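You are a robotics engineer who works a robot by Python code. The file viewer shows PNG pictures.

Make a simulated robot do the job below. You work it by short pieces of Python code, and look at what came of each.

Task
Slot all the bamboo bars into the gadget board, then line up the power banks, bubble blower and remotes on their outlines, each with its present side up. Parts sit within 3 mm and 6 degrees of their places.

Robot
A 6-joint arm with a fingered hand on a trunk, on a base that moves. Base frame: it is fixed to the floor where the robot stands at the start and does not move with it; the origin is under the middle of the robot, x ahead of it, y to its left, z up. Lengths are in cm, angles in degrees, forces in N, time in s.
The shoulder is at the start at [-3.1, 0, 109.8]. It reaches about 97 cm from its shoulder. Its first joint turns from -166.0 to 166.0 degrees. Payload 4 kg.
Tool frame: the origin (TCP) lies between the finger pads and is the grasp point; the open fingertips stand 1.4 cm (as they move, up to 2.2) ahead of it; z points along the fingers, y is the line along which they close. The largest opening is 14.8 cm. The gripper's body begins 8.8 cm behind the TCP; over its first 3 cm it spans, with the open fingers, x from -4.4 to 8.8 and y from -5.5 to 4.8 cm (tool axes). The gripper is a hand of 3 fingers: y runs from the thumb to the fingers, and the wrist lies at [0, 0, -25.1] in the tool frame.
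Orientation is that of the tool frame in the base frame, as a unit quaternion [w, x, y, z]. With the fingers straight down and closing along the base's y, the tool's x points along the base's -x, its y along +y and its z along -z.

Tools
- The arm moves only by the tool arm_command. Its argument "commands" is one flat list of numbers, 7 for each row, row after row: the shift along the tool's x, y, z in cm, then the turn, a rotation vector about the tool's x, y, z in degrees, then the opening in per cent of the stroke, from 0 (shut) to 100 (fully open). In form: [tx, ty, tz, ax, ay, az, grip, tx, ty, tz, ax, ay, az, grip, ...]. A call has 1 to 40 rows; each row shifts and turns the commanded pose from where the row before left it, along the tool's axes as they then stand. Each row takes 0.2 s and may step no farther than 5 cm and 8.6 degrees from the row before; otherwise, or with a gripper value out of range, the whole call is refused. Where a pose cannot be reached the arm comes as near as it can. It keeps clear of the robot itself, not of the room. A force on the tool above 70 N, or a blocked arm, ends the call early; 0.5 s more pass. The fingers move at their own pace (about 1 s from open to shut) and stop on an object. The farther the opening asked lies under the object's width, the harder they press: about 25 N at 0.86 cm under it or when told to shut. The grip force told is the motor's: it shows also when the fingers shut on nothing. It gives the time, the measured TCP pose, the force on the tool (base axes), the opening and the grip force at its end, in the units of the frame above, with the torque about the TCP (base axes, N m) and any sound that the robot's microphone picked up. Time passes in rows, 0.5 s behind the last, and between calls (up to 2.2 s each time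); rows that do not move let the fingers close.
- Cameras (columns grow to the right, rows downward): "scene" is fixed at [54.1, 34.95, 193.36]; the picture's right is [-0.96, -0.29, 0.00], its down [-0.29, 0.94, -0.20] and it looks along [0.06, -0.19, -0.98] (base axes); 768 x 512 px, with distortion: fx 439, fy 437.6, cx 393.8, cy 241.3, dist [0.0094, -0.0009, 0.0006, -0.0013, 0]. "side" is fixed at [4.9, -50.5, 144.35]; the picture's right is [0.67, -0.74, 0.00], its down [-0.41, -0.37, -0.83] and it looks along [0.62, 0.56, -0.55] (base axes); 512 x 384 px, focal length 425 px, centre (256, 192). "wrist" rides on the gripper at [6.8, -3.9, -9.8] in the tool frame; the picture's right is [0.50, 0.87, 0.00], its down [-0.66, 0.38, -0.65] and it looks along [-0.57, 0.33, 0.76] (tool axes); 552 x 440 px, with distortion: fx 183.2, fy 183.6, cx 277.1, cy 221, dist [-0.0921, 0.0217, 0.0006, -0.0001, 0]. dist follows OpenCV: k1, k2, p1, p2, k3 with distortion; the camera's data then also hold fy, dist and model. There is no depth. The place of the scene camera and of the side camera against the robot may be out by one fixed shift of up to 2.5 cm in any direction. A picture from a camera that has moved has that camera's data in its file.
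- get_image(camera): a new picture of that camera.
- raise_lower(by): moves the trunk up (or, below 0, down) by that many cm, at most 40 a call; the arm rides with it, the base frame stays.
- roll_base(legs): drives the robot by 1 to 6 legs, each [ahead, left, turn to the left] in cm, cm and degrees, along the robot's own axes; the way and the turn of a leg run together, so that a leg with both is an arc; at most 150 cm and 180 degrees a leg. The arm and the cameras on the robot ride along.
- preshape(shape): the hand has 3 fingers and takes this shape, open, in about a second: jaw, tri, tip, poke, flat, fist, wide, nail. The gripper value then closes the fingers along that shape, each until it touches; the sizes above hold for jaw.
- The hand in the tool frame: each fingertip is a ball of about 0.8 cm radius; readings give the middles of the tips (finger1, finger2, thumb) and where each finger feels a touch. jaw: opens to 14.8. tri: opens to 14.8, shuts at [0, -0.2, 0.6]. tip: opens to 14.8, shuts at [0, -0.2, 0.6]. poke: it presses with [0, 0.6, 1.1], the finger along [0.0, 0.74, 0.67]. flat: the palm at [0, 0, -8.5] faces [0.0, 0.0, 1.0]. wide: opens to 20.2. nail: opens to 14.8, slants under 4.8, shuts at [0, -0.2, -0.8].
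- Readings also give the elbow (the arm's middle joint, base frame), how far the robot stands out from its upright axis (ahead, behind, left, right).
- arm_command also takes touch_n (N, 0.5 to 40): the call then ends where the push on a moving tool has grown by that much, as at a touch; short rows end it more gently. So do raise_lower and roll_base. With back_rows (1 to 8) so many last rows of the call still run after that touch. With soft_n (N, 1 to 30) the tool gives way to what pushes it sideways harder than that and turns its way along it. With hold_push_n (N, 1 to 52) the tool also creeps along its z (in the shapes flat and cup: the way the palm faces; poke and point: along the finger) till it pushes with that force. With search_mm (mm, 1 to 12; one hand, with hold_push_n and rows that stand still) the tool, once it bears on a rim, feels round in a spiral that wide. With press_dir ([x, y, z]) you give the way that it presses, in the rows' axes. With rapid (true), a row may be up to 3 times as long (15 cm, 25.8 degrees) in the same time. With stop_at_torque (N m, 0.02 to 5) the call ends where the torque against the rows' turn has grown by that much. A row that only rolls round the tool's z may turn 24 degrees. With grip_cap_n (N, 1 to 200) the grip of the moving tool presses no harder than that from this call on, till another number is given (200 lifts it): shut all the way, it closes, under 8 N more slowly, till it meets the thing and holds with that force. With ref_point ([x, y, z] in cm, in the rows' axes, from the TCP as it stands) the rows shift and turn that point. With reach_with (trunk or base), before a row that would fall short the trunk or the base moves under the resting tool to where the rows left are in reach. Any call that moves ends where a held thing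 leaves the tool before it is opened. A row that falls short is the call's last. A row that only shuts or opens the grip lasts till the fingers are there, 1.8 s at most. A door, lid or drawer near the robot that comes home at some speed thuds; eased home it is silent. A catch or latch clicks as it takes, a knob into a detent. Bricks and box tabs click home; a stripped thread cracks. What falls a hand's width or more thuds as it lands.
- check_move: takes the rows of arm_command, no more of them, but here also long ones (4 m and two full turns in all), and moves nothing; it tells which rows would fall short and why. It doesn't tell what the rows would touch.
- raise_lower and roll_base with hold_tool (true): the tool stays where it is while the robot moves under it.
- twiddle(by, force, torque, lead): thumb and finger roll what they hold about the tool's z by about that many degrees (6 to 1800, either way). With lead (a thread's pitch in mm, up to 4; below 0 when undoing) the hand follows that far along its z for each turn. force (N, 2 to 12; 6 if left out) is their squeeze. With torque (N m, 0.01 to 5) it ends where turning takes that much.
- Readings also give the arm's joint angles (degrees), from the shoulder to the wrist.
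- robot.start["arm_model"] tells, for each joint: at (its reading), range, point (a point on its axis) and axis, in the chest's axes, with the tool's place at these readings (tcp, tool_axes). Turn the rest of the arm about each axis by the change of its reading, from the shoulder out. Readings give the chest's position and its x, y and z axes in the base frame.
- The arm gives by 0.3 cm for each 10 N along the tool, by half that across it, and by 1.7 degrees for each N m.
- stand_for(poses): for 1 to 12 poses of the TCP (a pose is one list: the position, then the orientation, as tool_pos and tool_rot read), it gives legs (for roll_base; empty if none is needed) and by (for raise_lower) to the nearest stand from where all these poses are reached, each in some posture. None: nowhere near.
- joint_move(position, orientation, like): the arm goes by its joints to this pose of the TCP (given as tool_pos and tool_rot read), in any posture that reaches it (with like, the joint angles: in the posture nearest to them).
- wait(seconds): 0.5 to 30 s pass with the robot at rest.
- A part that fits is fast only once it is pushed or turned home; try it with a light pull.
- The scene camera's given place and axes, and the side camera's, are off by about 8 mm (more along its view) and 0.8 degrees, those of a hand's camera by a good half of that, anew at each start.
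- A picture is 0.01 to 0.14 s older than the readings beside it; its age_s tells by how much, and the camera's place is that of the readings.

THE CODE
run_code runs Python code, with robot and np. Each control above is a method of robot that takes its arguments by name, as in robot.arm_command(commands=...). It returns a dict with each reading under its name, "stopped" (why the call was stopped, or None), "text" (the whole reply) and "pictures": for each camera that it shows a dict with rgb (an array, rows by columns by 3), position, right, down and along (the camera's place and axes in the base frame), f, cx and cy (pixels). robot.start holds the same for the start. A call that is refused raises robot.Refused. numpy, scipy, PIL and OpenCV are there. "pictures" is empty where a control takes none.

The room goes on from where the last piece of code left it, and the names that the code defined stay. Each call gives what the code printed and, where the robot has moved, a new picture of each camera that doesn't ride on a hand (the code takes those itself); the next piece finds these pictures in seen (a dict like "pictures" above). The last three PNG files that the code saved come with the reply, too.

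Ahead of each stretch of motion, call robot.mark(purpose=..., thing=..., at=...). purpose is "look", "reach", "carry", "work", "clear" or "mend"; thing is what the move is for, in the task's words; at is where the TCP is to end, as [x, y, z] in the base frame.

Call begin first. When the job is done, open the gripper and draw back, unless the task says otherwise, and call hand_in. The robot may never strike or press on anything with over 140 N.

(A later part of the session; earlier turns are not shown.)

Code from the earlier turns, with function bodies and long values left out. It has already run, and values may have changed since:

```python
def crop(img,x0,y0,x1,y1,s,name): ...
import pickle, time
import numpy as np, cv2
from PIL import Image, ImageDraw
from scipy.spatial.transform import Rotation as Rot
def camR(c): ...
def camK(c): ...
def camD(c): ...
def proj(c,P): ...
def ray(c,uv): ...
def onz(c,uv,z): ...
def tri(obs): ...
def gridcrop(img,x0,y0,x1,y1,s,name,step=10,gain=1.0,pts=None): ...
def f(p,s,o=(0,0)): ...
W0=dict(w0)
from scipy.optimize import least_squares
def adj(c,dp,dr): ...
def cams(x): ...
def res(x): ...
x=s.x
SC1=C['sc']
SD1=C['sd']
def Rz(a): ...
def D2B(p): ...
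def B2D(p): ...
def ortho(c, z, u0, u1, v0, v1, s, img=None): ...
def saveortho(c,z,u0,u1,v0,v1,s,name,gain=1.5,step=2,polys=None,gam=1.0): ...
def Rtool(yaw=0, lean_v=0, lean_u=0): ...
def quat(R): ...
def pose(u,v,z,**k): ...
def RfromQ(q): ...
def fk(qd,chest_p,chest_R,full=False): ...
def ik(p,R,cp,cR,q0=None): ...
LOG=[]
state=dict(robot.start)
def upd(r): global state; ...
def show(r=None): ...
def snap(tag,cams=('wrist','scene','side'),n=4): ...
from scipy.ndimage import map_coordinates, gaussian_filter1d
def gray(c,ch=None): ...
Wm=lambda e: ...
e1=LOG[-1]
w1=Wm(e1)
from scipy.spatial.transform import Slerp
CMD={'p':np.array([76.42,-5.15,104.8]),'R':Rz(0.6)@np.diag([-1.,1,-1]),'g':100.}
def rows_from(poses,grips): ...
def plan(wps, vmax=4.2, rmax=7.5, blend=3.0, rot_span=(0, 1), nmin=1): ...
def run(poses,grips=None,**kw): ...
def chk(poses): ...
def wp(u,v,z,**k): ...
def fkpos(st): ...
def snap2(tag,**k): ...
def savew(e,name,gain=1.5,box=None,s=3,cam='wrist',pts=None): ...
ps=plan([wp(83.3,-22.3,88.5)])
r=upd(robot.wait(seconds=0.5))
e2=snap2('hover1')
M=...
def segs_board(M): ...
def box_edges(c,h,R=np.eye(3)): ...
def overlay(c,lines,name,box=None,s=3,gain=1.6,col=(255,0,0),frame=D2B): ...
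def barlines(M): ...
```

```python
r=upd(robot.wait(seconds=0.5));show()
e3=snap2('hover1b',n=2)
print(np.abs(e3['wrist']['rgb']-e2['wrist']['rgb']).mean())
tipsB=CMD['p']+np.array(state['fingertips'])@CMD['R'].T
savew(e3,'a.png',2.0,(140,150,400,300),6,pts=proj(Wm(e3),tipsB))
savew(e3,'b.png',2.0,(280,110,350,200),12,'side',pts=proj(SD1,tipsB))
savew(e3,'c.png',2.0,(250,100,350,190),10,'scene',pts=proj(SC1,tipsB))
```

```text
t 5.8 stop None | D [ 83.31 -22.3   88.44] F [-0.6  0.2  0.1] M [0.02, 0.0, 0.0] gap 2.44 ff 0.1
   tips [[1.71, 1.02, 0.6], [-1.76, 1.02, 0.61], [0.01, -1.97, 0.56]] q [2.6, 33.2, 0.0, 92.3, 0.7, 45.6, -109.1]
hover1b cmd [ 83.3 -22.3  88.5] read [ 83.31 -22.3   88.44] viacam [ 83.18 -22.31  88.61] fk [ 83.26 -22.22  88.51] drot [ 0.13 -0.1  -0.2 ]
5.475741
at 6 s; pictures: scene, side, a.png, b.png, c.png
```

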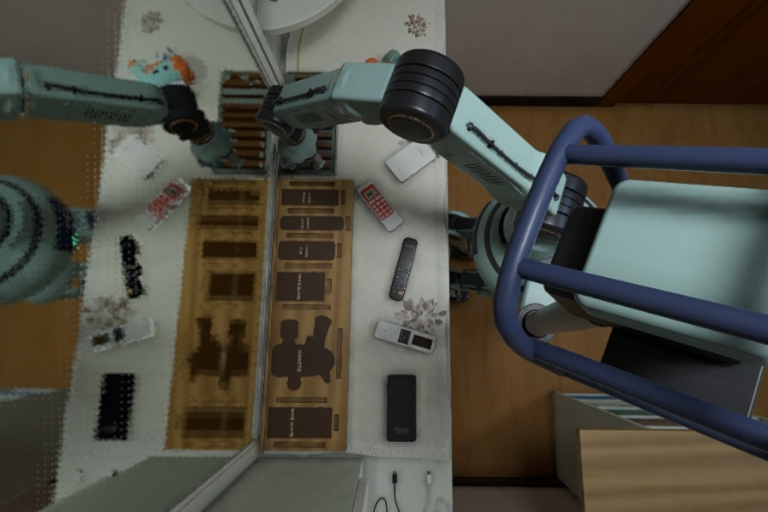

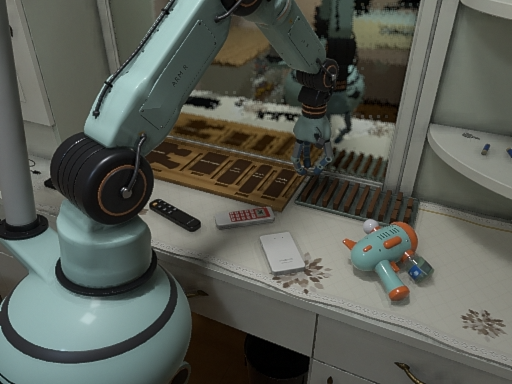

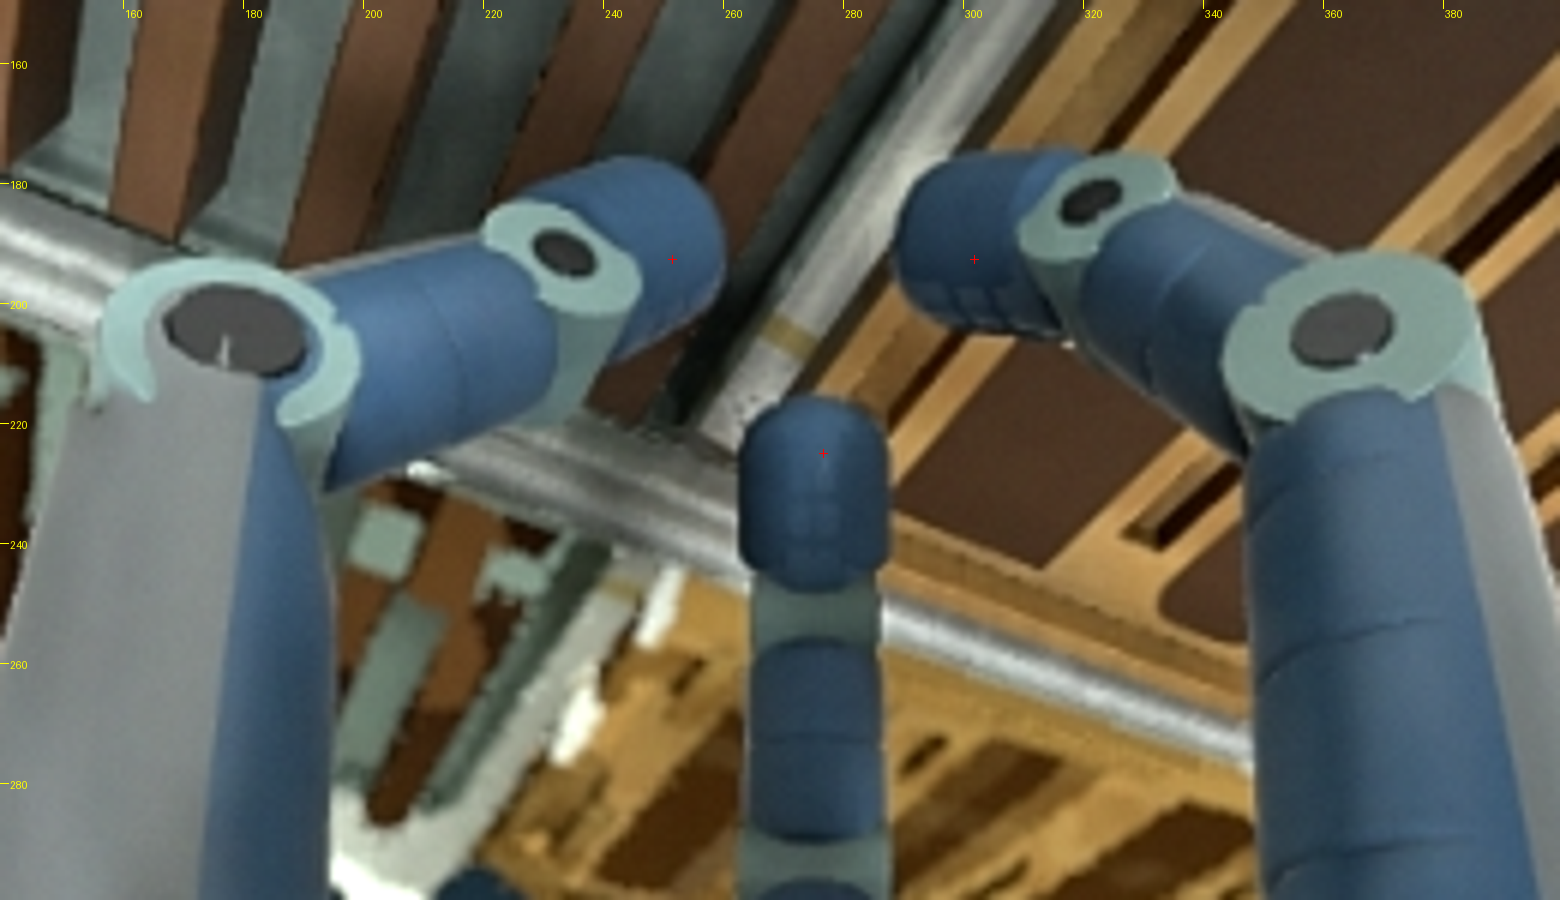

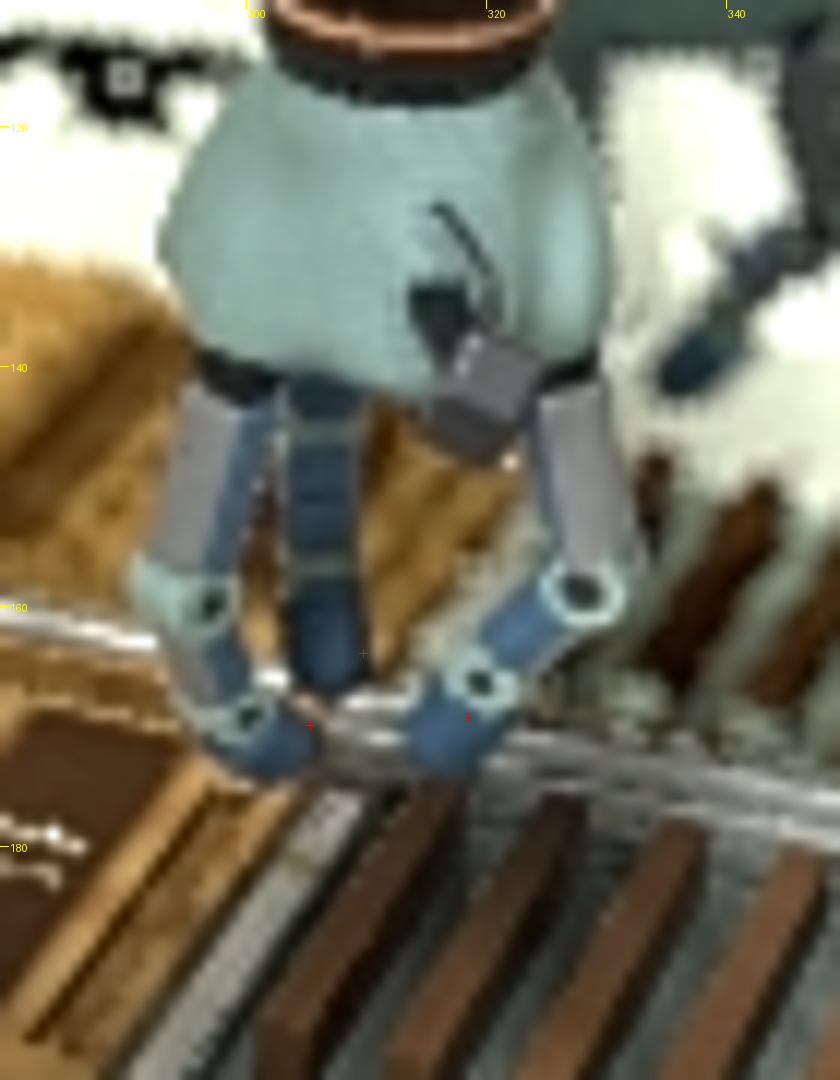

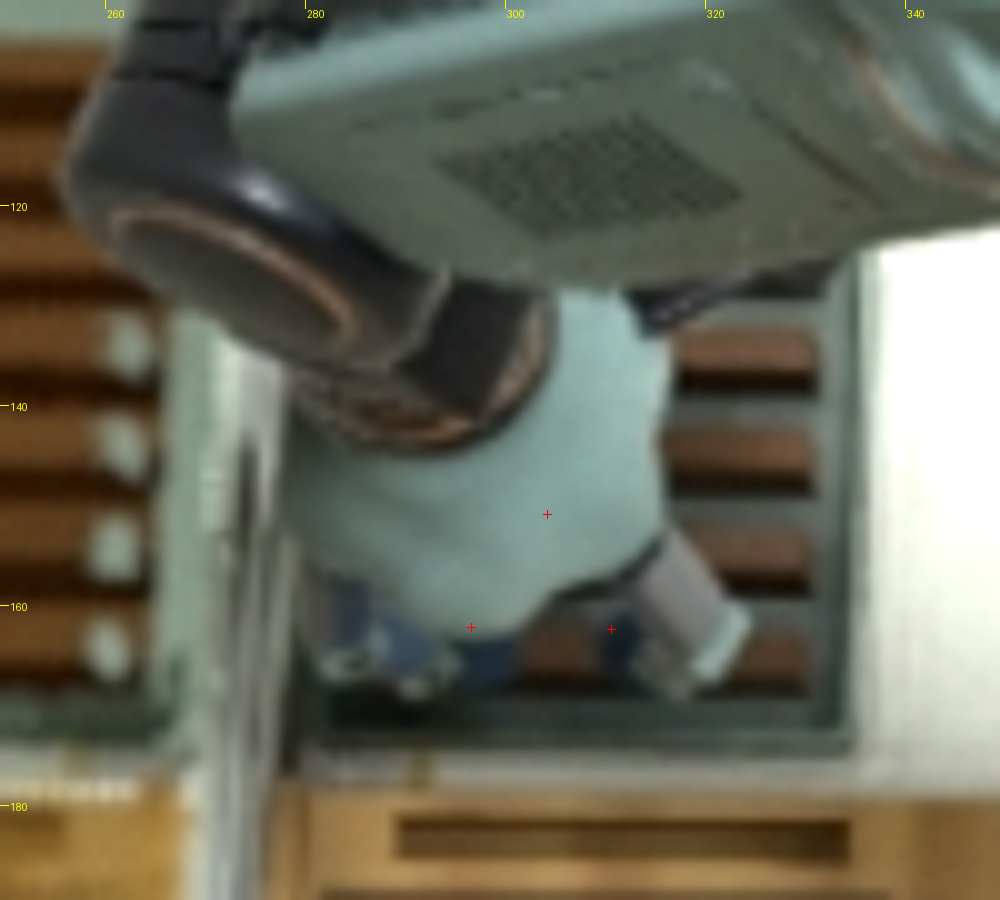

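```python
LOG=[e for e in LOG if e['tag']!='hover1']
R0=RfromQ(robot.start['tool_rot']); MOUNT_R=camR(W0)@R0  # rows: right, down, along in tool axes
MOUNT_P=np.array([6.85,-3.92,-9.85]); print(np.round(MOUNT_R,4))
LOG[0]['cmd']={'p':np.array(robot.start['tool_pos']),'R':R0}; LOG[1]['cmd']={'p':np.array([76.42,-5.15,104.8]),'R':Rz(0.6)@np.diag([-1.,1,-1])}
def rv(a): return Rot.from_rotvec(np.radians(a)).as_matrix()
def g3(M,n): return np.array([M.get(n+a,0.) for a in 'xyz'])
def toolpose(e,M):
    t=e['tag'];return e['cmd']['p']+g3(M,t+'_p'),rv(g3(M,t+'_r'))@e['cmd']['R']
def getcam(e,kind,M):
    if kind=='wrist':
        p,R=toolpose(e,M);c=dict(e['wrist']);c['position']=p+R@(MOUNT_P+g3(M,'mp'))
        c['right'],c['down'],c['along']=MOUNT_R@rv(g3(M,'mr')).T@R.T;return c
    n={'scene':'sc','side':'sd'}[kind];return adj(e[kind],g3(M,n+'p'),g3(M,n+'r'))
def F2B(P,M): # model frame -> base (small extra yaw about the board middle)
    c=np.array([82.,14,0]);return D2B((np.asarray(P,float)-c)@Rz(M.get('yaw',0)).T+c)
def bar_boxes(M):
    B={}
    for k in range(8):
        B['L%d'%k]=(np.array([M['bu']+M.get('bdu%d'%k,0),M['bv']-k*M['bp']+M.get('bdv%d'%k,0),M['zt']-M['bh']/2]),np.array([M['bL'],M['bw'],M['bh']])/2,Rz(M.get('tyaw',0)+M.get('bdy%d'%k,0)))
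    for k in range(5):
        B['S%d'%k]=(np.array([M['Su%d'%k],M['Sv%d'%k],M['zt']-M['bh']/2]),np.array([M['bS'],M['bw'],M['bh']])/2,Rz(M.get('tyaw',0)+M.get('Sdy%d'%k,0)))
    return B
BE=[(a,(b,sb),(c,sc_)) for a in range(3) for b,c in [[i for i in range(3) if i!=a]] for sb in(-1,1) for sc_ in(-1,1)]
def box_seg(box,ei,m=0.2):
    c,h,R=box;a,(b,sb),(d,sd_)=BE[ei];p=np.zeros(3);p[b]=sb*h[b];p[d]=sd_*h[d];q=p.copy();p[a]=-h[a]+m;q[a]=h[a]-m
    return c+R@p,c+R@q
def all_segs(M,names=None):
    S={s[0]:(np.array(s[1],float),np.array(s[2],float)) for s in segs_board(M)}
    B=bar_boxes(M)
    for n,b in B.items():
        for ei in range(12):
            k='%s.%d'%(n,ei)
            if names is None or k in names: S[k]=box_seg(b,ei)
    return S
def hit_box(o,P,box,eps=0.03):
    c,h,R=box;a=(o-c)@R;d=(P-o)@R;d=np.where(np.abs(d)<1e-9,1e-9,d)
    t1=(-h+eps-a)/d;t2=(h-eps-a)/d;tn=np.minimum(t1,t2).max(1);tf=np.maximum(t1,t2).min(1)
    return (tn<tf)&(tn<1)&(tf>0),(tn<tf)&(tf>0)
def handmask(c):
    a=c['rgb'];m=(a[...,2]>a[...,0]*1.25+3)&(a[...,2]>25)
    return cv2.dilate(m.astype(np.uint8),np.ones((7,7),np.uint8))>0
def sample(img,q):
    return cv2.remap(img,q[...,0].astype(np.float32),q[...,1].astype(np.float32),cv2.INTER_CUBIC)
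def find_edges(c,P,T,rng,mode,outdir=None,mask=None,minS=3.0):
    # P pts (base), T tangent; returns ok, q, n
    Q=(P-c['position'])@camR(c).T;q=proj(c,P);t=proj(c,P+0.02*T)-q;t/=np.linalg.norm(t,axis=1,keepdims=True)+1e-12;n=np.c_[-t[:,1],t[:,0]]
    if outdir is not None: n*=np.sign(np.sum((proj(c,P+0.02*outdir)-q)*n,1))[:,None]
    H,W=c['rgb'].shape[:2]
    ok=(Q[:,2]>2)&(np.hypot(Q[:,0],Q[:,1])<2.2*Q[:,2])&(q[:,0]>4)&(q[:,0]<W-5)&(q[:,1]>4)&(q[:,1]<H-5)
    q=np.where(ok[:,None],q,10.)
    s=np.arange(-rng-2,rng+2.01,0.25);img=c['rgb'].astype(np.float32)
    pr=sum(sample(img,q[:,None]+s[None,:,None]*n[:,None]+k*t[:,None]) for k in(-.7,0,.7))/3
    g=gaussian_filter1d(pr,1.6,axis=1,order=1)*4
    G=(g@np.array([.55,.35,.1])) if mode=='wood' else np.linalg.norm(g,axis=2)/1.5
    Gw=np.where(np.abs(s)<=rng,G*np.exp(-.5*(s/(1.2*rng))**2),-1e9);i=Gw.argmax(1);ar=np.arange(len(P))
    for _ in range(3):
        i=np.clip(i+(G[ar,np.minimum(i+1,len(s)-1)]>G[ar,i]).astype(int)-(G[ar,np.maximum(i-1,0)]>G[ar,i]).astype(int),1,len(s)-2)
    a,b,d=G[ar,i-1],G[ar,i],G[ar,i+1];off=s[i]+.25*np.clip(.5*(a-d)/np.minimum(a-2*b+d,-1e-6),-1,1)
    ok&=(b>minS)&(np.abs(off)<rng)&(b>=a)&(b>=d)
    if mode=='wood':
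        o=pr[ar,np.minimum(i+5,len(s)-1)];ok&=(o[:,0]>o[:,2]*1.45)&(o[:,0]>o[:,1]*1.12)&(o[:,1]>o[:,2]*1.25)
    qq=q+off[:,None]*n
    if mask is not None: ok&=~mask[np.clip(qq[:,1].round().astype(int),0,H-1),np.clip(qq[:,0].round().astype(int),0,W-1)]
    return ok,qq,n,b
def capsule_mask(e,M,pad=0.25):
    # silhouette of the hand in the wrist picture from the fingertip readings
    c=dict(e['wrist']);c['position']=MOUNT_P+g3(M,'mp');c['right'],c['down'],c['along']=MOUNT_R@rv(g3(M,'mr')).T
    m=np.zeros((440,552),np.uint8);m[322:]=1
    for t in np.array(e['state']['fingertips']):
        rho=np.hypot(*t[:2]);d=np.r_[t[:2]/rho,0];mid=d*np.interp(rho,[1.,2,3.6,8.2],[4.4,4.9,5.6,7.0])+[0,0,np.interp(rho,[2,8.2],[-3.0,-4.])]
        for a,b in((t,mid),(mid,d*3.7+[0,0,-8.5])):
            for p in np.linspace(a,b,12):
                w=p-c['position'];w/=np.linalg.norm(w);e1_=np.cross(w,[1,0,0]);e1_/=np.linalg.norm(e1_);e2_=np.cross(w,e1_)
                an=np.linspace(0,6.28,16);ring=p+(1.15+pad)*(np.cos(an)[:,None]*e1_+np.sin(an)[:,None]*e2_)
                cv2.fillPoly(m,[np.clip(proj(c,ring),-500,1000).round().astype(np.int32)],1)
    return m>0
def measure(e,kind,M,rng,present,skip=(),board=True):
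    c=getcam(e,kind,M);O=[];mask=(capsule_mask(e,M)|handmask(c)) if kind=='wrist' else None
    B={k:b for k,b in bar_boxes(M).items() if k in present};oD=B2D(c['position']);cc=np.array([82.,14,0]);oD=(oD-cc)@Rz(M.get('yaw',0))+cc
    def add(name,A,Bp,mode,od=None):
        qa=proj(c,F2B(np.array([A,Bp]),M));n=int(np.clip(np.linalg.norm(qa[0]-qa[1])/2.5,2,25));t=np.linspace(0,1,n);P=A+t[:,None]*(Bp-A)
        vis=np.ones(n,bool)
        for k,b in B.items(): vis&=~hit_box(oD,P,b)[0]
        T=D2B((Bp-A)/np.linalg.norm(Bp-A))
        ok,q,nn,st=find_edges(c,F2B(P,M),T,rng,mode,None if od is None else D2B(od),mask)
        ok&=vis
        if ok.any(): O.append((name,t[ok],q[ok],nn[ok]))
    if board:
      for s in segs_board(M):
        if s[0][:2] in skip: continue
        A,Bp,od=np.array(s[1],float),np.array(s[2],float),np.array(s[3],float)
        mid=(A+Bp)/2;qq=proj(c,F2B(np.array([mid,mid+od*0.5,mid+(Bp-A)*.01]),M));t=qq[2]-qq[0];t/=np.linalg.norm(t)+1e-9;w=qq[1]-qq[0]
        if abs(w[0]*t[1]-w[1]*t[0])<1.2: continue
        add(s[0],A,Bp,'wood',od)
    for k,b in B.items():
        for ei,(a,(f1,s1),(f2,s2)) in enumerate(BE):
            loc=(oD-b[0])@b[2];v1=s1*loc[f1]-b[1][f1];v2=s2*loc[f2]-b[1][f2]
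            if v1<=0 and v2<=0: continue
            A,Bp=box_seg(b,ei);dist=np.linalg.norm(oD-(A+Bp)/2)
            # skip edges of faces that are seen nearly edge-on
            if (v1>0 and v1/dist*2*b[1][f2]*c['f']/dist<2.2) or (v2>0 and v2/dist*2*b[1][f1]*c['f']/dist<2.2): continue
            add('%s.%d'%(k,ei),A,Bp,'rgb')
    return O
def fit(views,M,free,obs,sig={'wrist':.5,'scene':.45,'side':.7},extra=None):
    names=list(free);x0=np.array([M.get(k,0.) for k in names]);mu=np.array([free[k][0] if free[k][0] is not None else M.get(k,0.) for k in names]);sg=np.array([free[k][1] for k in names])
    used=set(o[0] for O in obs for o in O)
    pack=[(np.concatenate([o[2] for o in O]),np.concatenate([o[3] for o in O]),np.concatenate([np.full(len(o[1]),min(1,(5/len(o[1]))**.5)) for o in O])) if O else None for O in obs]
    def parts(xx):
        M2=dict(M);M2.update(zip(names,xx));S=all_segs(M2,used);r=[]
        for (e,kind),O,pk in zip(views,obs,pack):
            if not O: r.append(np.zeros(0));continue
            P=np.concatenate([S[o[0]][0]+o[1][:,None]*(S[o[0]][1]-S[o[0]][0]) for o in O])
            r.append(np.sum((proj(getcam(e,kind,M2),F2B(P,M2))-pk[0])*pk[1],1))
        return r,M2
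    def rr(xx):
        r,M2=parts(xx);o=[]
        for a,(e,kind),pk in zip(r,views,pack):
            if pk is None: continue
            a=a/sig[kind];o.append(np.sign(a)*np.sqrt(np.log1p(a*a))*pk[2])
        return np.concatenate(o+[(xx-mu)/sg]+([extra(M2)] if extra else []))
    s=least_squares(rr,x0,max_nfev=12,x_scale=np.minimum(sg,1));r,M2=parts(s.x)
    sd_=np.sqrt(np.diag(np.linalg.inv(s.jac.T@s.jac)))
    return M2,[(len(a),round(float(np.median(np.abs(a))),2) if len(a) else 0) for a in r],dict(zip(names,sd_))
for i,a in enumerate('xyz'):
    M['scp'+a]=x[i]+x[18+i];M['scr'+a]=x[3+i];M['sdp'+a]=x[6+i]+x[18+i];M['sdr'+a]=x[9+i]
for k,(u,v) in enumerate([(79.5,-45.4),(83.9,-45.4),(88.3,-45.4),(81.4,-48.2),(86.5,-48.2)]): M['Su%d'%k]=u;M['Sv%d'%k]=v
M['bv']=-23.0
e3=LOG[-1];print([e['tag'] for e in LOG])
ALL=['L%d'%k for k in range(8)]+['S%d'%k for k in range(5)]
def drawfit(e,kind,M,O,name,box=None,s=3,present=ALL):
    c=getcam(e,kind,M);S=all_segs(M);im=overlay(c,[S[o[0]] for o in O],None,box,s,frame=lambda P:F2B(P,M));d=ImageDraw.Draw(im);x0,y0=(box or (0,0))[:2]
    for o in O:
        for q in (o[2]-[x0,y0]+.5)*s-.5: d.ellipse([q[0]-1,q[1]-1,q[0]+1,q[1]+1],fill=(0,255,0))
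    im.save(name)
O=measure(e3,'wrist',M,4,ALL);drawfit(e3,'wrist',M,O,'a.png')
Image.fromarray((e3['wrist']['rgb']*np.where(capsule_mask(e3,M),.4,1.5)[...,None]).clip(0,255).astype(np.uint8)).save('b.png')
```

```text
[[ 5.010e-01  8.655e-01  1.000e-04]
 [-6.542e-01  3.788e-01 -6.546e-01]
 [-5.666e-01  3.279e-01  7.560e-01]]
['start', 'stand', 'hover1b']
at 6 s; pictures: a.png, b.png
```

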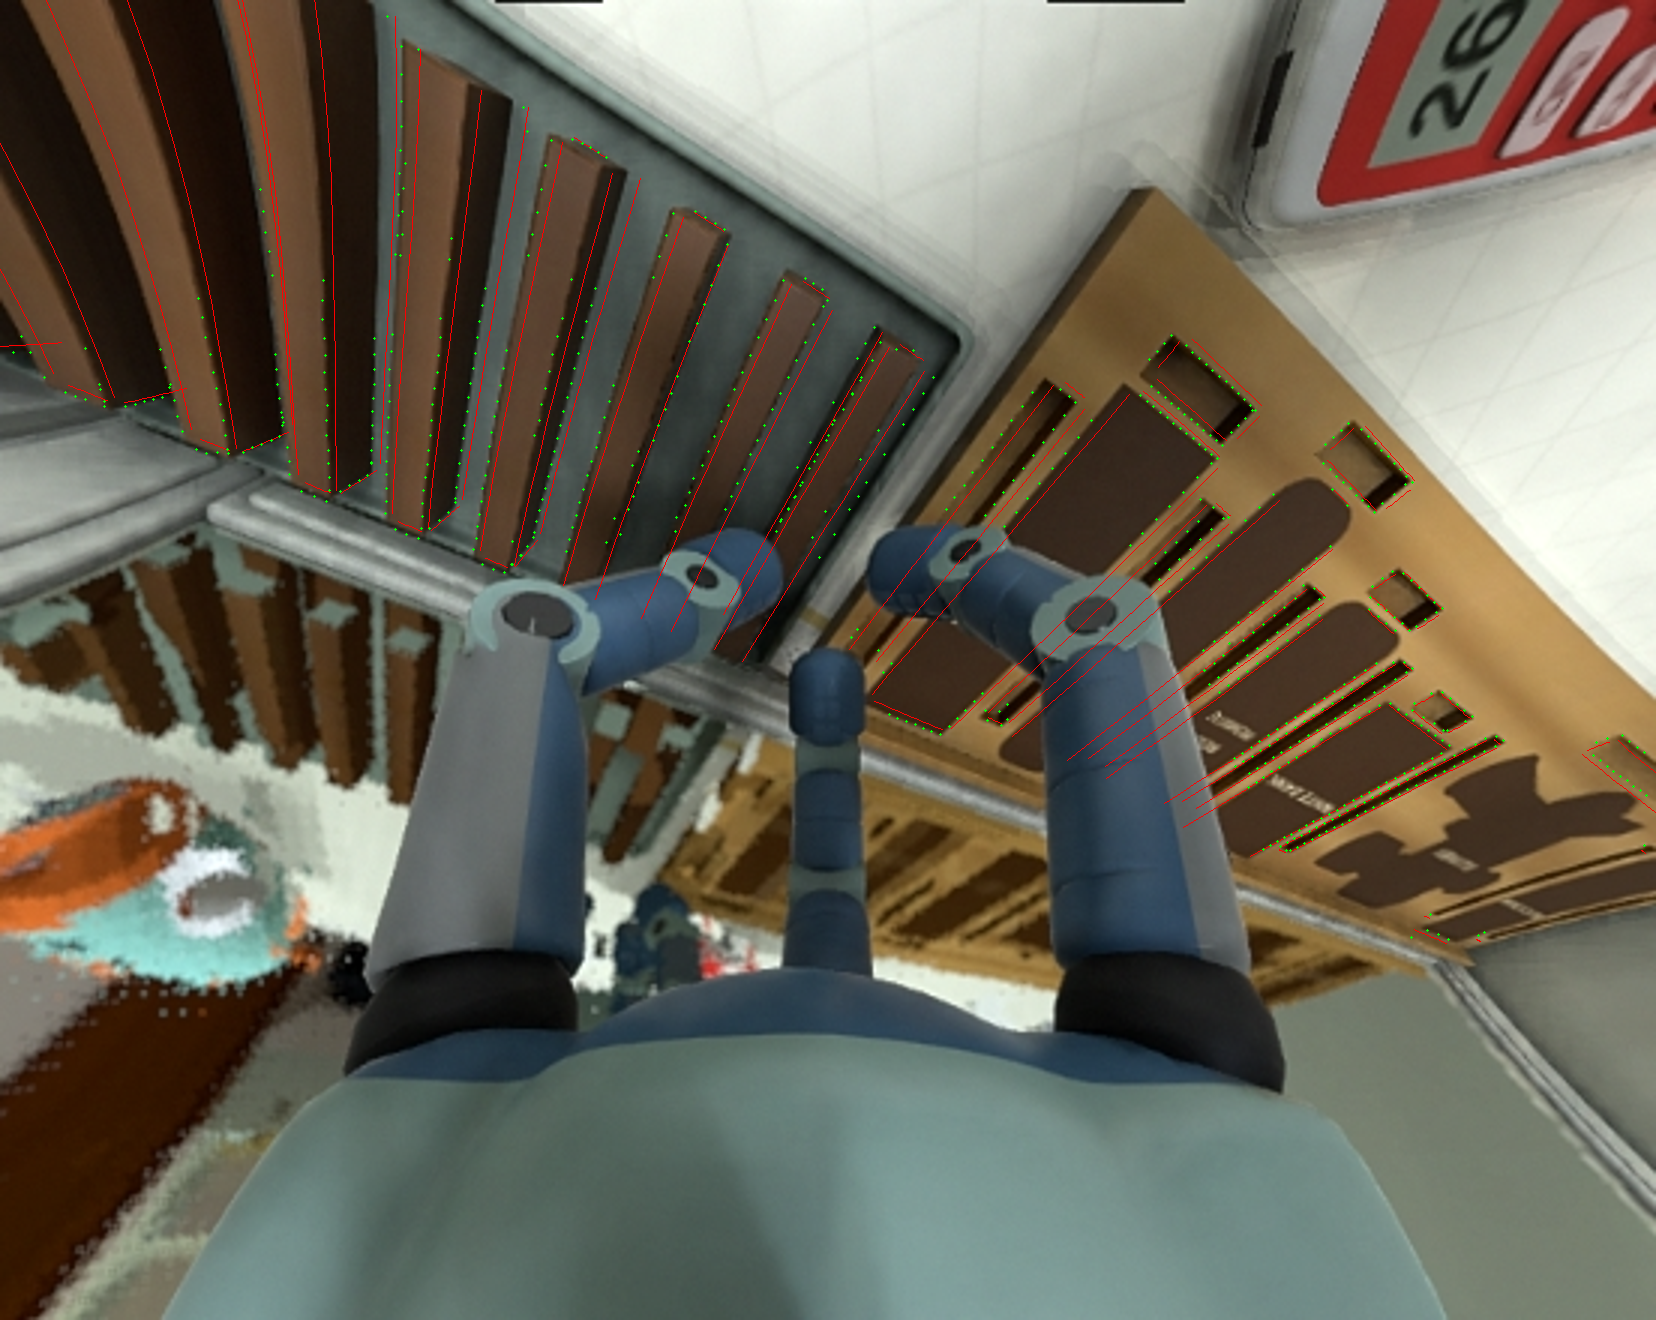

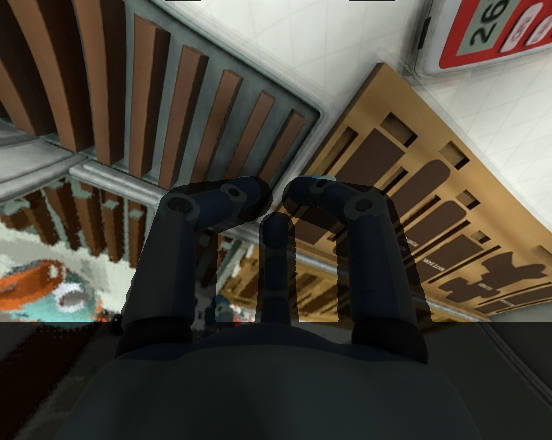

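```python
def free_all(views,M):
    F={}
    for k in M:
        if k[:2] in('sv','fu','fv','ou','ol','or') or k in('su','oback','bv','bu'): F[k]=(None,1.0)
    F.update({'zb':(81.25,.7),'zt':(82.8,.7),'bw':(1.12,.2),'bh':(2.2,.5),'bL':(11.9,.3),'bS':(3.7,.3),'sw':(1.3,.2),'sL':(12.1,.3),'sS':(3.9,.3),'bp':(2.8,.1),'yaw':(0,1),'tyaw':(0,.5)})
    for k in range(5): F['Su%d'%k]=(None,.5);F['Sv%d'%k]=(None,.5)
    for i,a in enumerate('xyz'):
        F['mp'+a]=(0,.3);F['mr'+a]=(0,.35);F['scp'+a]=(0,1.5);F['scr'+a]=(0,.7);F['sdp'+a]=(0,1.5);F['sdr'+a]=(0,.7)
        for e,kind in views:
            if kind!='wrist': continue
            t=e['tag'];F[t+'_p'+a]=(0,{'start':.8 if a!='z' else .1,'stand':.08}.get(t,.05));F[t+'_r'+a]=(0,.7 if (t=='start' and a=='z') else .12)
    return F
def tipres(M):
    # visible fingertip ends in the wrist picture, tool axes
    c=dict(W0);c['position']=MOUNT_P+g3(M,'mp');c['right'],c['down'],c['along']=MOUNT_R@rv(g3(M,'mr')).T
    r=[(proj(c,[-1.74,1.0,.6])[0]-275.2)/.5,(proj(c,[-7.1,4.1,.6])[0]-276.2)/.5]
    r+=list((proj(c,[1.73,1.0,.6])-[302.5,189.5])/2.5)+list((proj(c,[0,-2,.6])-[247,190])/3.)
    r+=[(proj(c,[-1.74,1.0,.6])[1]-225.5)/2.5]
    return np.array(r)
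views=[(LOG[0],'scene'),(LOG[0],'side'),(LOG[1],'side'),(LOG[1],'wrist'),(LOG[2],'wrist')]
t0=time.time()
for rng in (4,2.5,1.5):
    obs=[measure(e,k,M,rng if k=='wrist' else min(rng,1.6),ALL,skip=(('s2','s3','o1','f2','f3','o2','s4') if (e is LOG[0] and k=='side') else (('s0','s1','o0','f0','f1') if k=='side' else ()))) for e,k in views]
    M,st,sd_=fit(views,M,free_all(views,M),obs,extra=tipres);print(st,time.time()-t0)
print({k:(round(M[k],2),round(sd_[k],2)) for k in sd_});print(tipres(M))
drawfit(*views[4],M,obs[4],'a.png');drawfit(*views[3],M,obs[3],'b.png',(130,110,552,280),4);drawfit(*views[0],M,obs[0],'c.png',(255,60,365,460),4)
```

```text
[(1066, 0.15), (129, 0.41), (175, 0.3), (611, 0.13), (763, 0.15)] 4.508861303329468
[(1113, 0.13), (226, 0.22), (313, 0.22), (678, 0.09), (834, 0.13)] 9.479321718215942
[(1101, 0.13), (290, 0.17), (367, 0.16), (700, 0.1), (847, 0.13)] 13.192370891571045
{'su': (np.float64(82.73), np.float64(0.13)), 'oback': (np.float64(90.56), np.float64(0.13)), 'sv0': (np.float64(46.23), np.float64(0.25)), 'sv1': (np.float64(36.21), np.float64(0.21)), 'sv2': (np.float64(14.1), np.float64(0.14)), 'sv3': (np.float64(3.7), np.float64(0.11)), 'sv4': (np.float64(-4.14), np.float64(0.09)), 'sv5': (np.float64(-10.75), np.float64(0.08)), 'sv6': (np.float64(-18.05), np.float64(0.07)), 'fu0': (np.float64(74.15), np.float64(0.13)), 'fv0': (np.float64(25.21), np.float64(0.18)), 'fu1': (np.float64(74.3), np.float64(0.13)), 'fv1': (np.float64(41.24), np.float64(0.23)), 'fu2': (np.float64(77.31), np.float64(0.13)), 'fv2': (np.float64(8.89), np.float64(0.13)), 'fu3': (np.float64(75.02), np.float64(0.12)), 'fv3': (np.float64(-0.25), np.float64(0.11)), 'fu4': (np.float64(73.03), np.float64(0.13)), 'fv4': (np.float64(-7.43), np.float64(0.09)), 'fu5': (np.float64(74.54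), np.float64(0.12)), 'fv5': (np.float64(-14.39), np.float64(0.08)), 'ou0': (np.float64(75.35), np.float64(0.13)), 'ol0': (np.float64(44.76), np.float64(0.25)), 'or0': (np.float64(37.86), np.float64(0.22)), 'ou1': (np.float64(78.34), np.float64(0.13)), 'ol1': (np.float64(12.69), np.float64(0.14)), 'or1': (np.float64(5.35), np.float64(0.12)), 'ou2': (np.float64(76.02), np.float64(0.13)), 'ol2': (np.float64(2.31), np.float64(0.11)), 'or2': (np.float64(-2.69), np.float64(0.1)), 'ou3': (np.float64(74.04), np.float64(0.13)), 'ol3': (np.float64(-5.52), np.float64(0.09)), 'or3': (np.float64(-9.32), np.float64(0.09)), 'ou4': (np.float64(75.55), np.float64(0.13)), 'ol4': (np.float64(-12.18), np.float64(0.08)), 'or4': (np.float64(-16.57), np.float64(0.07)), 'bv': (np.float64(-22.9), np.float64(0.07)), 'bu': (np.float64(84.08), np.float64(0.13)), 'zb': (np.float64(81.52), np.float64(0.2)), 'zt': (np.float64(82.68), np.float64(0.2)), 'bw': (np.float64(1.18), np.float64(0.01)), 'bh': (np.float64(2.08), np.float64(0.02)), 'bL': (np.float64(11.98), np.float64(0.04)), 'bS': (np.float64(3.75), np.float64(0.07)), 'sw': (np.float64(1.3), np.float64(0.01)), 'sL': (np.float64(12.1), np.float64(0.05)), 'sS': (np.float64(3.89), np.float64(0.03)), 'bp': (np.float64(2.85), np.float64(0.01)), 'yaw': (np.float64(0.4), np.float64(0.2)), 'tyaw': (np.float64(-0.16), np.float64(0.08)), 'Su0': (np.float64(79.66), np.float64(0.14)), 'Sv0': (np.float64(-45.72), np.float64(0.11)), 'Su1': (np.float64(84.0), np.float64(0.15)), 'Sv1': (np.float64(-45.79), np.float64(0.11)), 'Su2': (np.float64(88.51), np.float64(0.13)), 'Sv2': (np.float64(-45.75), np.float64(0.1)), 'Su3': (np.float64(81.55), np.float64(0.14)), 'Sv3': (np.float64(-48.64), np.float64(0.11)), 'Su4': (np.float64(86.69), np.float64(0.14)), 'Sv4':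 (np.float64(-48.65), np.float64(0.11)), 'mpx': (np.float64(-0.26), np.float64(0.13)), 'mrx': (np.float64(-0.11), np.float64(0.1)), 'scpx': (np.float64(-0.88), np.float64(0.55)), 'scrx': (np.float64(0.43), np.float64(0.17)), 'sdpx': (np.float64(0.46), np.float64(0.45)), 'sdrx': (np.float64(0.03), np.float64(0.15)), 'stand_px': (np.float64(0.01), np.float64(0.06)), 'stand_rx': (np.float64(0.0), np.float64(0.09)), 'hover1b_px': (np.float64(-0.0), np.float64(0.04)), 'hover1b_rx': (np.float64(0.0), np.float64(0.09)), 'mpy': (np.float64(0.28), np.float64(0.07)), 'mry': (np.float64(0.03), np.float64(0.12)), 'scpy': (np.float64(0.19), np.float64(0.36)), 'scry': (np.float64(0.32), np.float64(0.28)), 'sdpy': (np.float64(-0.67), np.float64(0.39)), 'sdry': (np.float64(0.01), np.float64(0.2)), 'stand_py': (np.float64(0.0), np.float64(0.05)), 'stand_ry': (np.float64(0.01), np.float64(0.1)), 'hover1b_py': (np.float64(-0.0), np.float64(0.04)), 'hover1b_ry': (np.float64(-0.0), np.float64(0.1)), 'mpz': (np.float64(-0.13), np.float64(0.19)), 'mrz': (np.float64(0.28), np.float64(0.2)), 'scpz': (np.float64(-1.07), np.float64(0.42)), 'scrz': (np.float64(0.68), np.float64(0.2)), 'sdpz': (np.float64(-0.03), np.float64(0.44)), 'sdrz': (np.float64(-0.14), np.float64(0.23)), 'stand_pz': (np.float64(-0.01), np.float64(0.06)), 'stand_rz': (np.float64(0.03), np.float64(0.08)), 'hover1b_pz': (np.float64(0.0), np.float64(0.05)), 'hover1b_rz': (np.float64(-0.06), np.float64(0.09))}
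[ 0.32429153 -0.32771465 -0.71078372  0.6780756   0.74666647  0.46978993
 -0.36757842]
at 6 s; pictures: a.png, b.png, c.png
```

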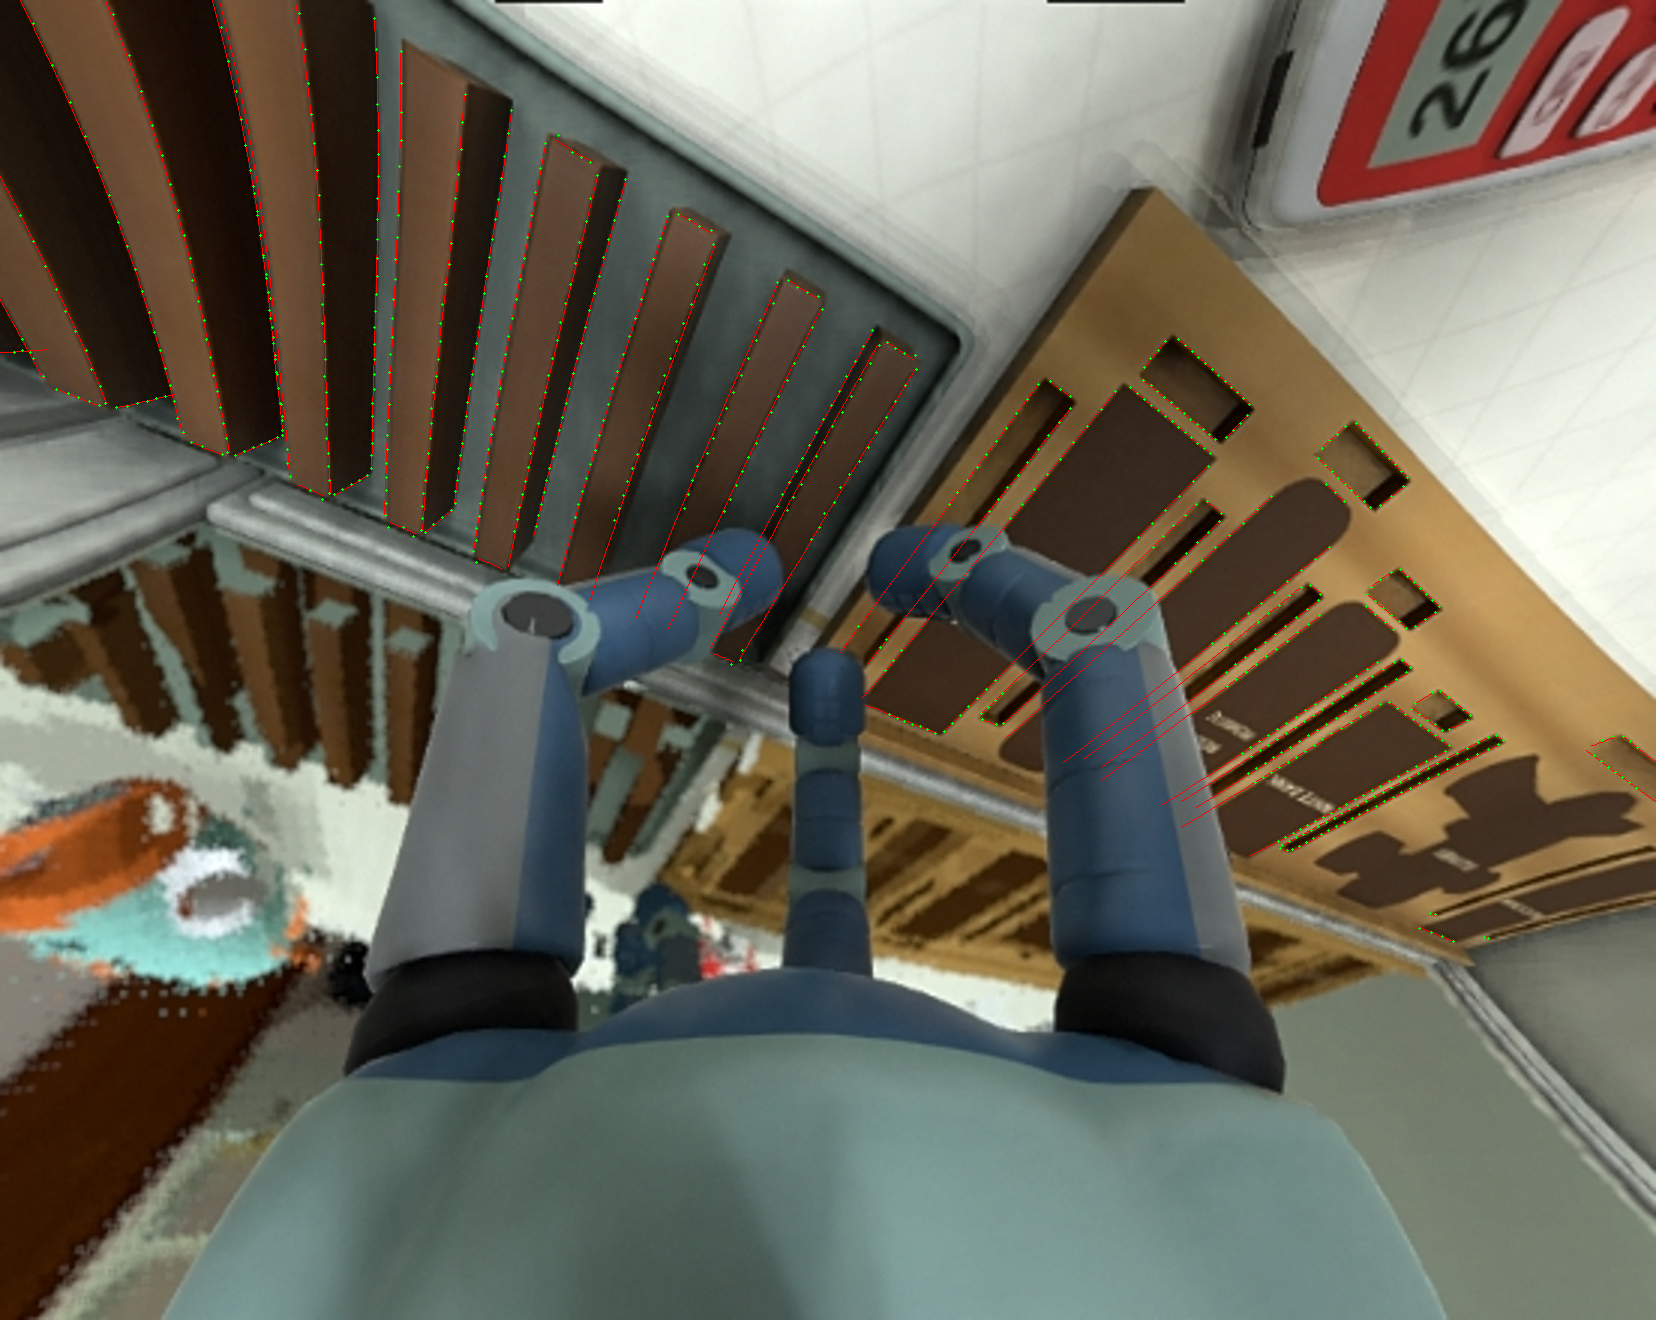

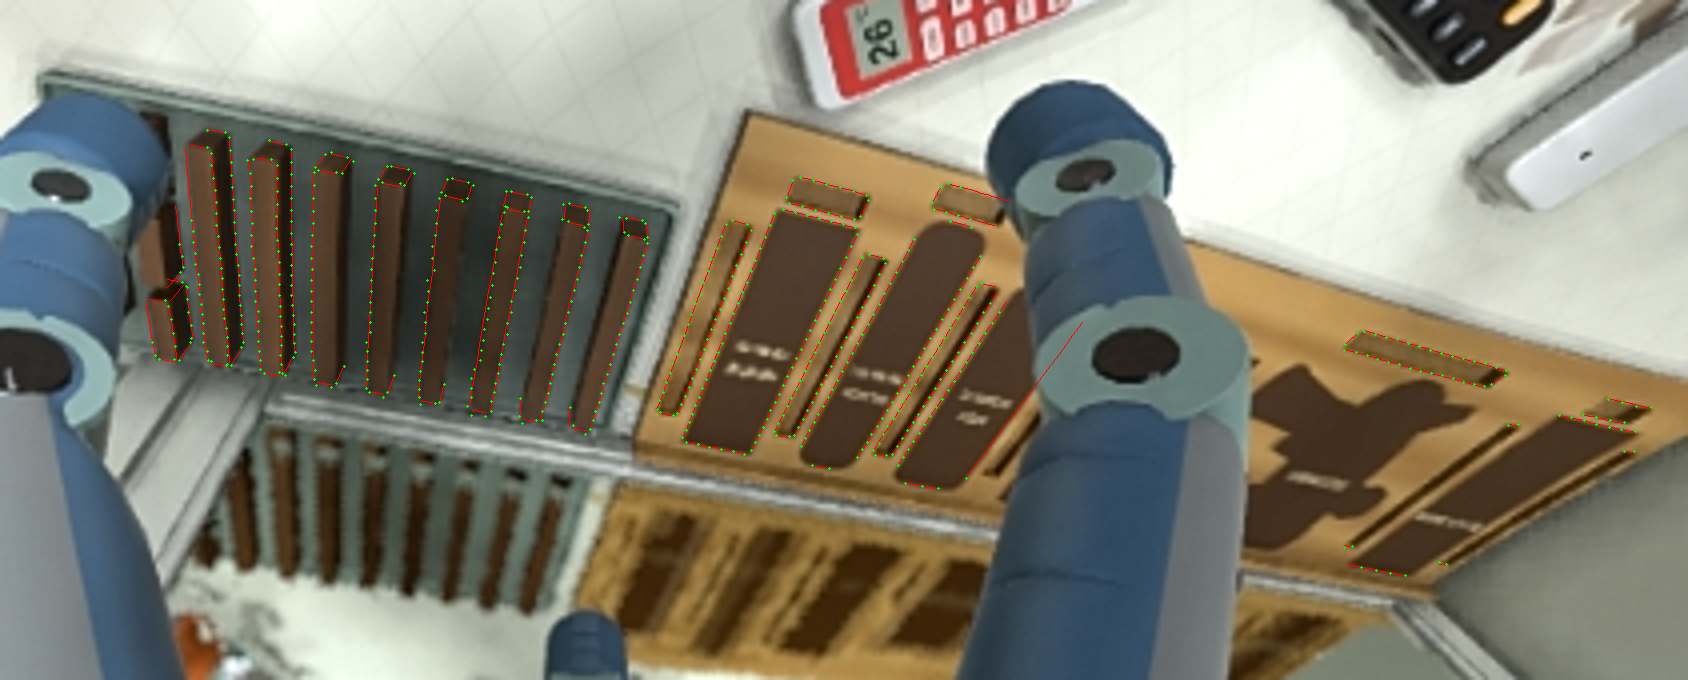

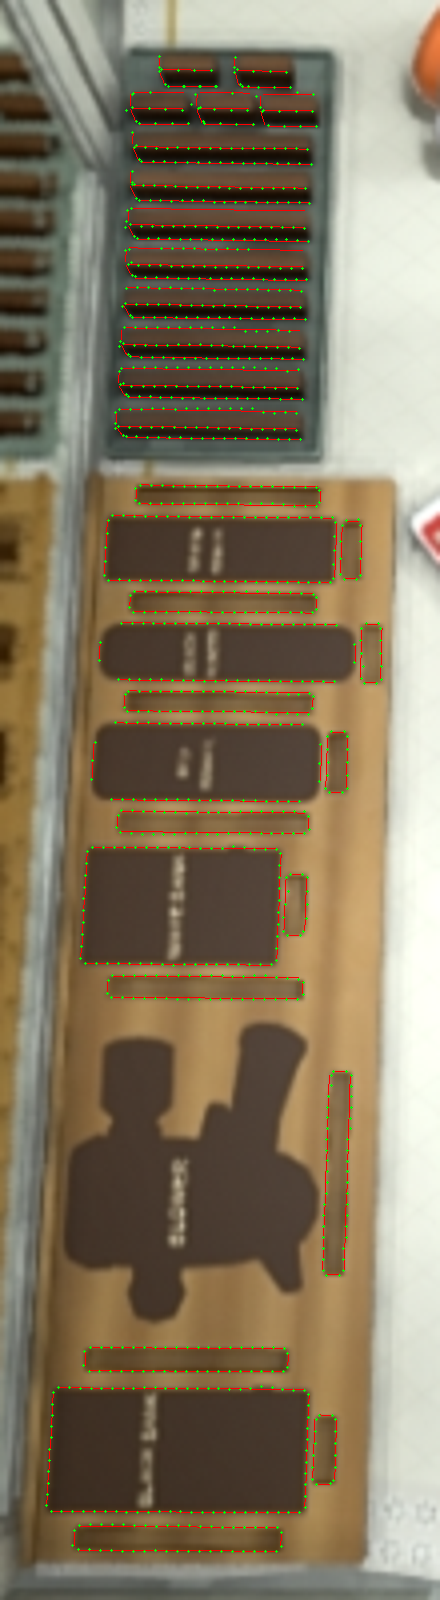

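```python
def m2d(P): return B2D(F2B(P,M))
b=m2d([M['bu'],M['bv'],M['zt']]);print(b)
ps=plan([wp(84.0,b[1]-0.415,84.9,yaw=-60+M['yaw']+M['tyaw'])]);print(len(ps),chk(ps))
r=run(ps,17);show()
e=snap2('hover1c')
views.append((e,'wrist'));obs.append(None)
for rng in (4,2,1.5):
    obs[-1]=measure(e,'wrist',M,rng,ALL)
    M,st,sd_=fit(views,M,free_all(views,M),obs,extra=tipres);print(st)
def pm(keys): print({k:(round(float(M[k]),3),round(float(sd_.get(k,0)),2)) for k in keys})
pm(['zb','zt','bw','bh','bL','bS','sw','sL','bp','yaw','tyaw','bu','bv','su','sv6','mpx','mpy','mpz','mrx','mry','mrz']+[k for k in M if k.startswith('hover1')]);print(tipres(M))
print(m2d([M['bu'],M['bv'],M['zt']]))
drawfit(e,'wrist',M,obs[-1],'a.png')
```

```text
[ 84.33965557 -22.8860901   82.68359215]
10 every row is in reach
t 8.2 stop None | D [ 84.08 -23.2   84.91] F [-1.4 -0.   0.7] M [-0.01, -0.02, -0.02] gap 2.44 ff 0.1
   tips [[1.71, 1.02, 0.6], [-1.76, 1.02, 0.61], [0.01, -1.97, 0.56]] q [3.1, 38.1, 0.0, 89.9, 0.8, 43.3, -50.1]
hover1c cmd [ 84.  -23.3  84.9] read [ 84.08 -23.2   84.91] viacam [ 84.04 -23.09  84.95] fk [ 84.04 -23.04  84.87] drot [ 0.04  0.11 -0.07]
[(1101, 0.13), (290, 0.16), (367, 0.16), (700, 0.1), (847, 0.13), (229, 0.25)]
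[(1101, 0.13), (290, 0.18), (367, 0.16), (700, 0.1), (847, 0.13), (476, 0.12)]
[(1101, 0.13), (290, 0.18), (367, 0.16), (700, 0.1), (847, 0.13), (487, 0.12)]
{'zb': (81.898, 0.17), 'zt': (83.059, 0.17), 'bw': (1.188, 0.01), 'bh': (2.061, 0.02), 'bL': (11.91, 0.04), 'bS': (3.797, 0.06), 'sw': (1.299, 0.01), 'sL': (12.033, 0.04), 'bp': (2.842, 0.01), 'yaw': (0.158, 0.17), 'tyaw': (-0.133, 0.07), 'bu': (83.847, 0.12), 'bv': (-23.059, 0.04), 'su': (82.509, 0.12), 'sv6': (-18.214, 0.04), 'mpx': (0.035, 0.06), 'mpy': (0.197, 0.05), 'mpz': (-0.41, 0.16), 'mrx': (-0.051, 0.08), 'mry': (0.13, 0.09), 'mrz': (0.535, 0.17), 'hover1b_px': (-0.039, 0.04), 'hover1b_rx': (0.06, 0.08), 'hover1b_py': (-0.037, 0.04), 'hover1b_ry': (0.001, 0.09), 'hover1b_pz': (0.039, 0.03), 'hover1b_rz': (-0.06, 0.07), 'hover1c_px': (0.026, 0.04), 'hover1c_rx': (-0.022, 0.08), 'hover1c_py': (0.047, 0.05), 'hover1c_ry': (0.098, 0.09), 'hover1c_pz': (-0.039, 0.04), 'hover1c_rz': (-0.017, 0.08)}
[-0.22528851 -0.25578407 -1.23589447  1.39539643  0.86238386  1.12784255
 -0.06411653]
[ 83.94852904 -23.05389999  83.05908783]
at 8 s; pictures: scene, side, a.png
```

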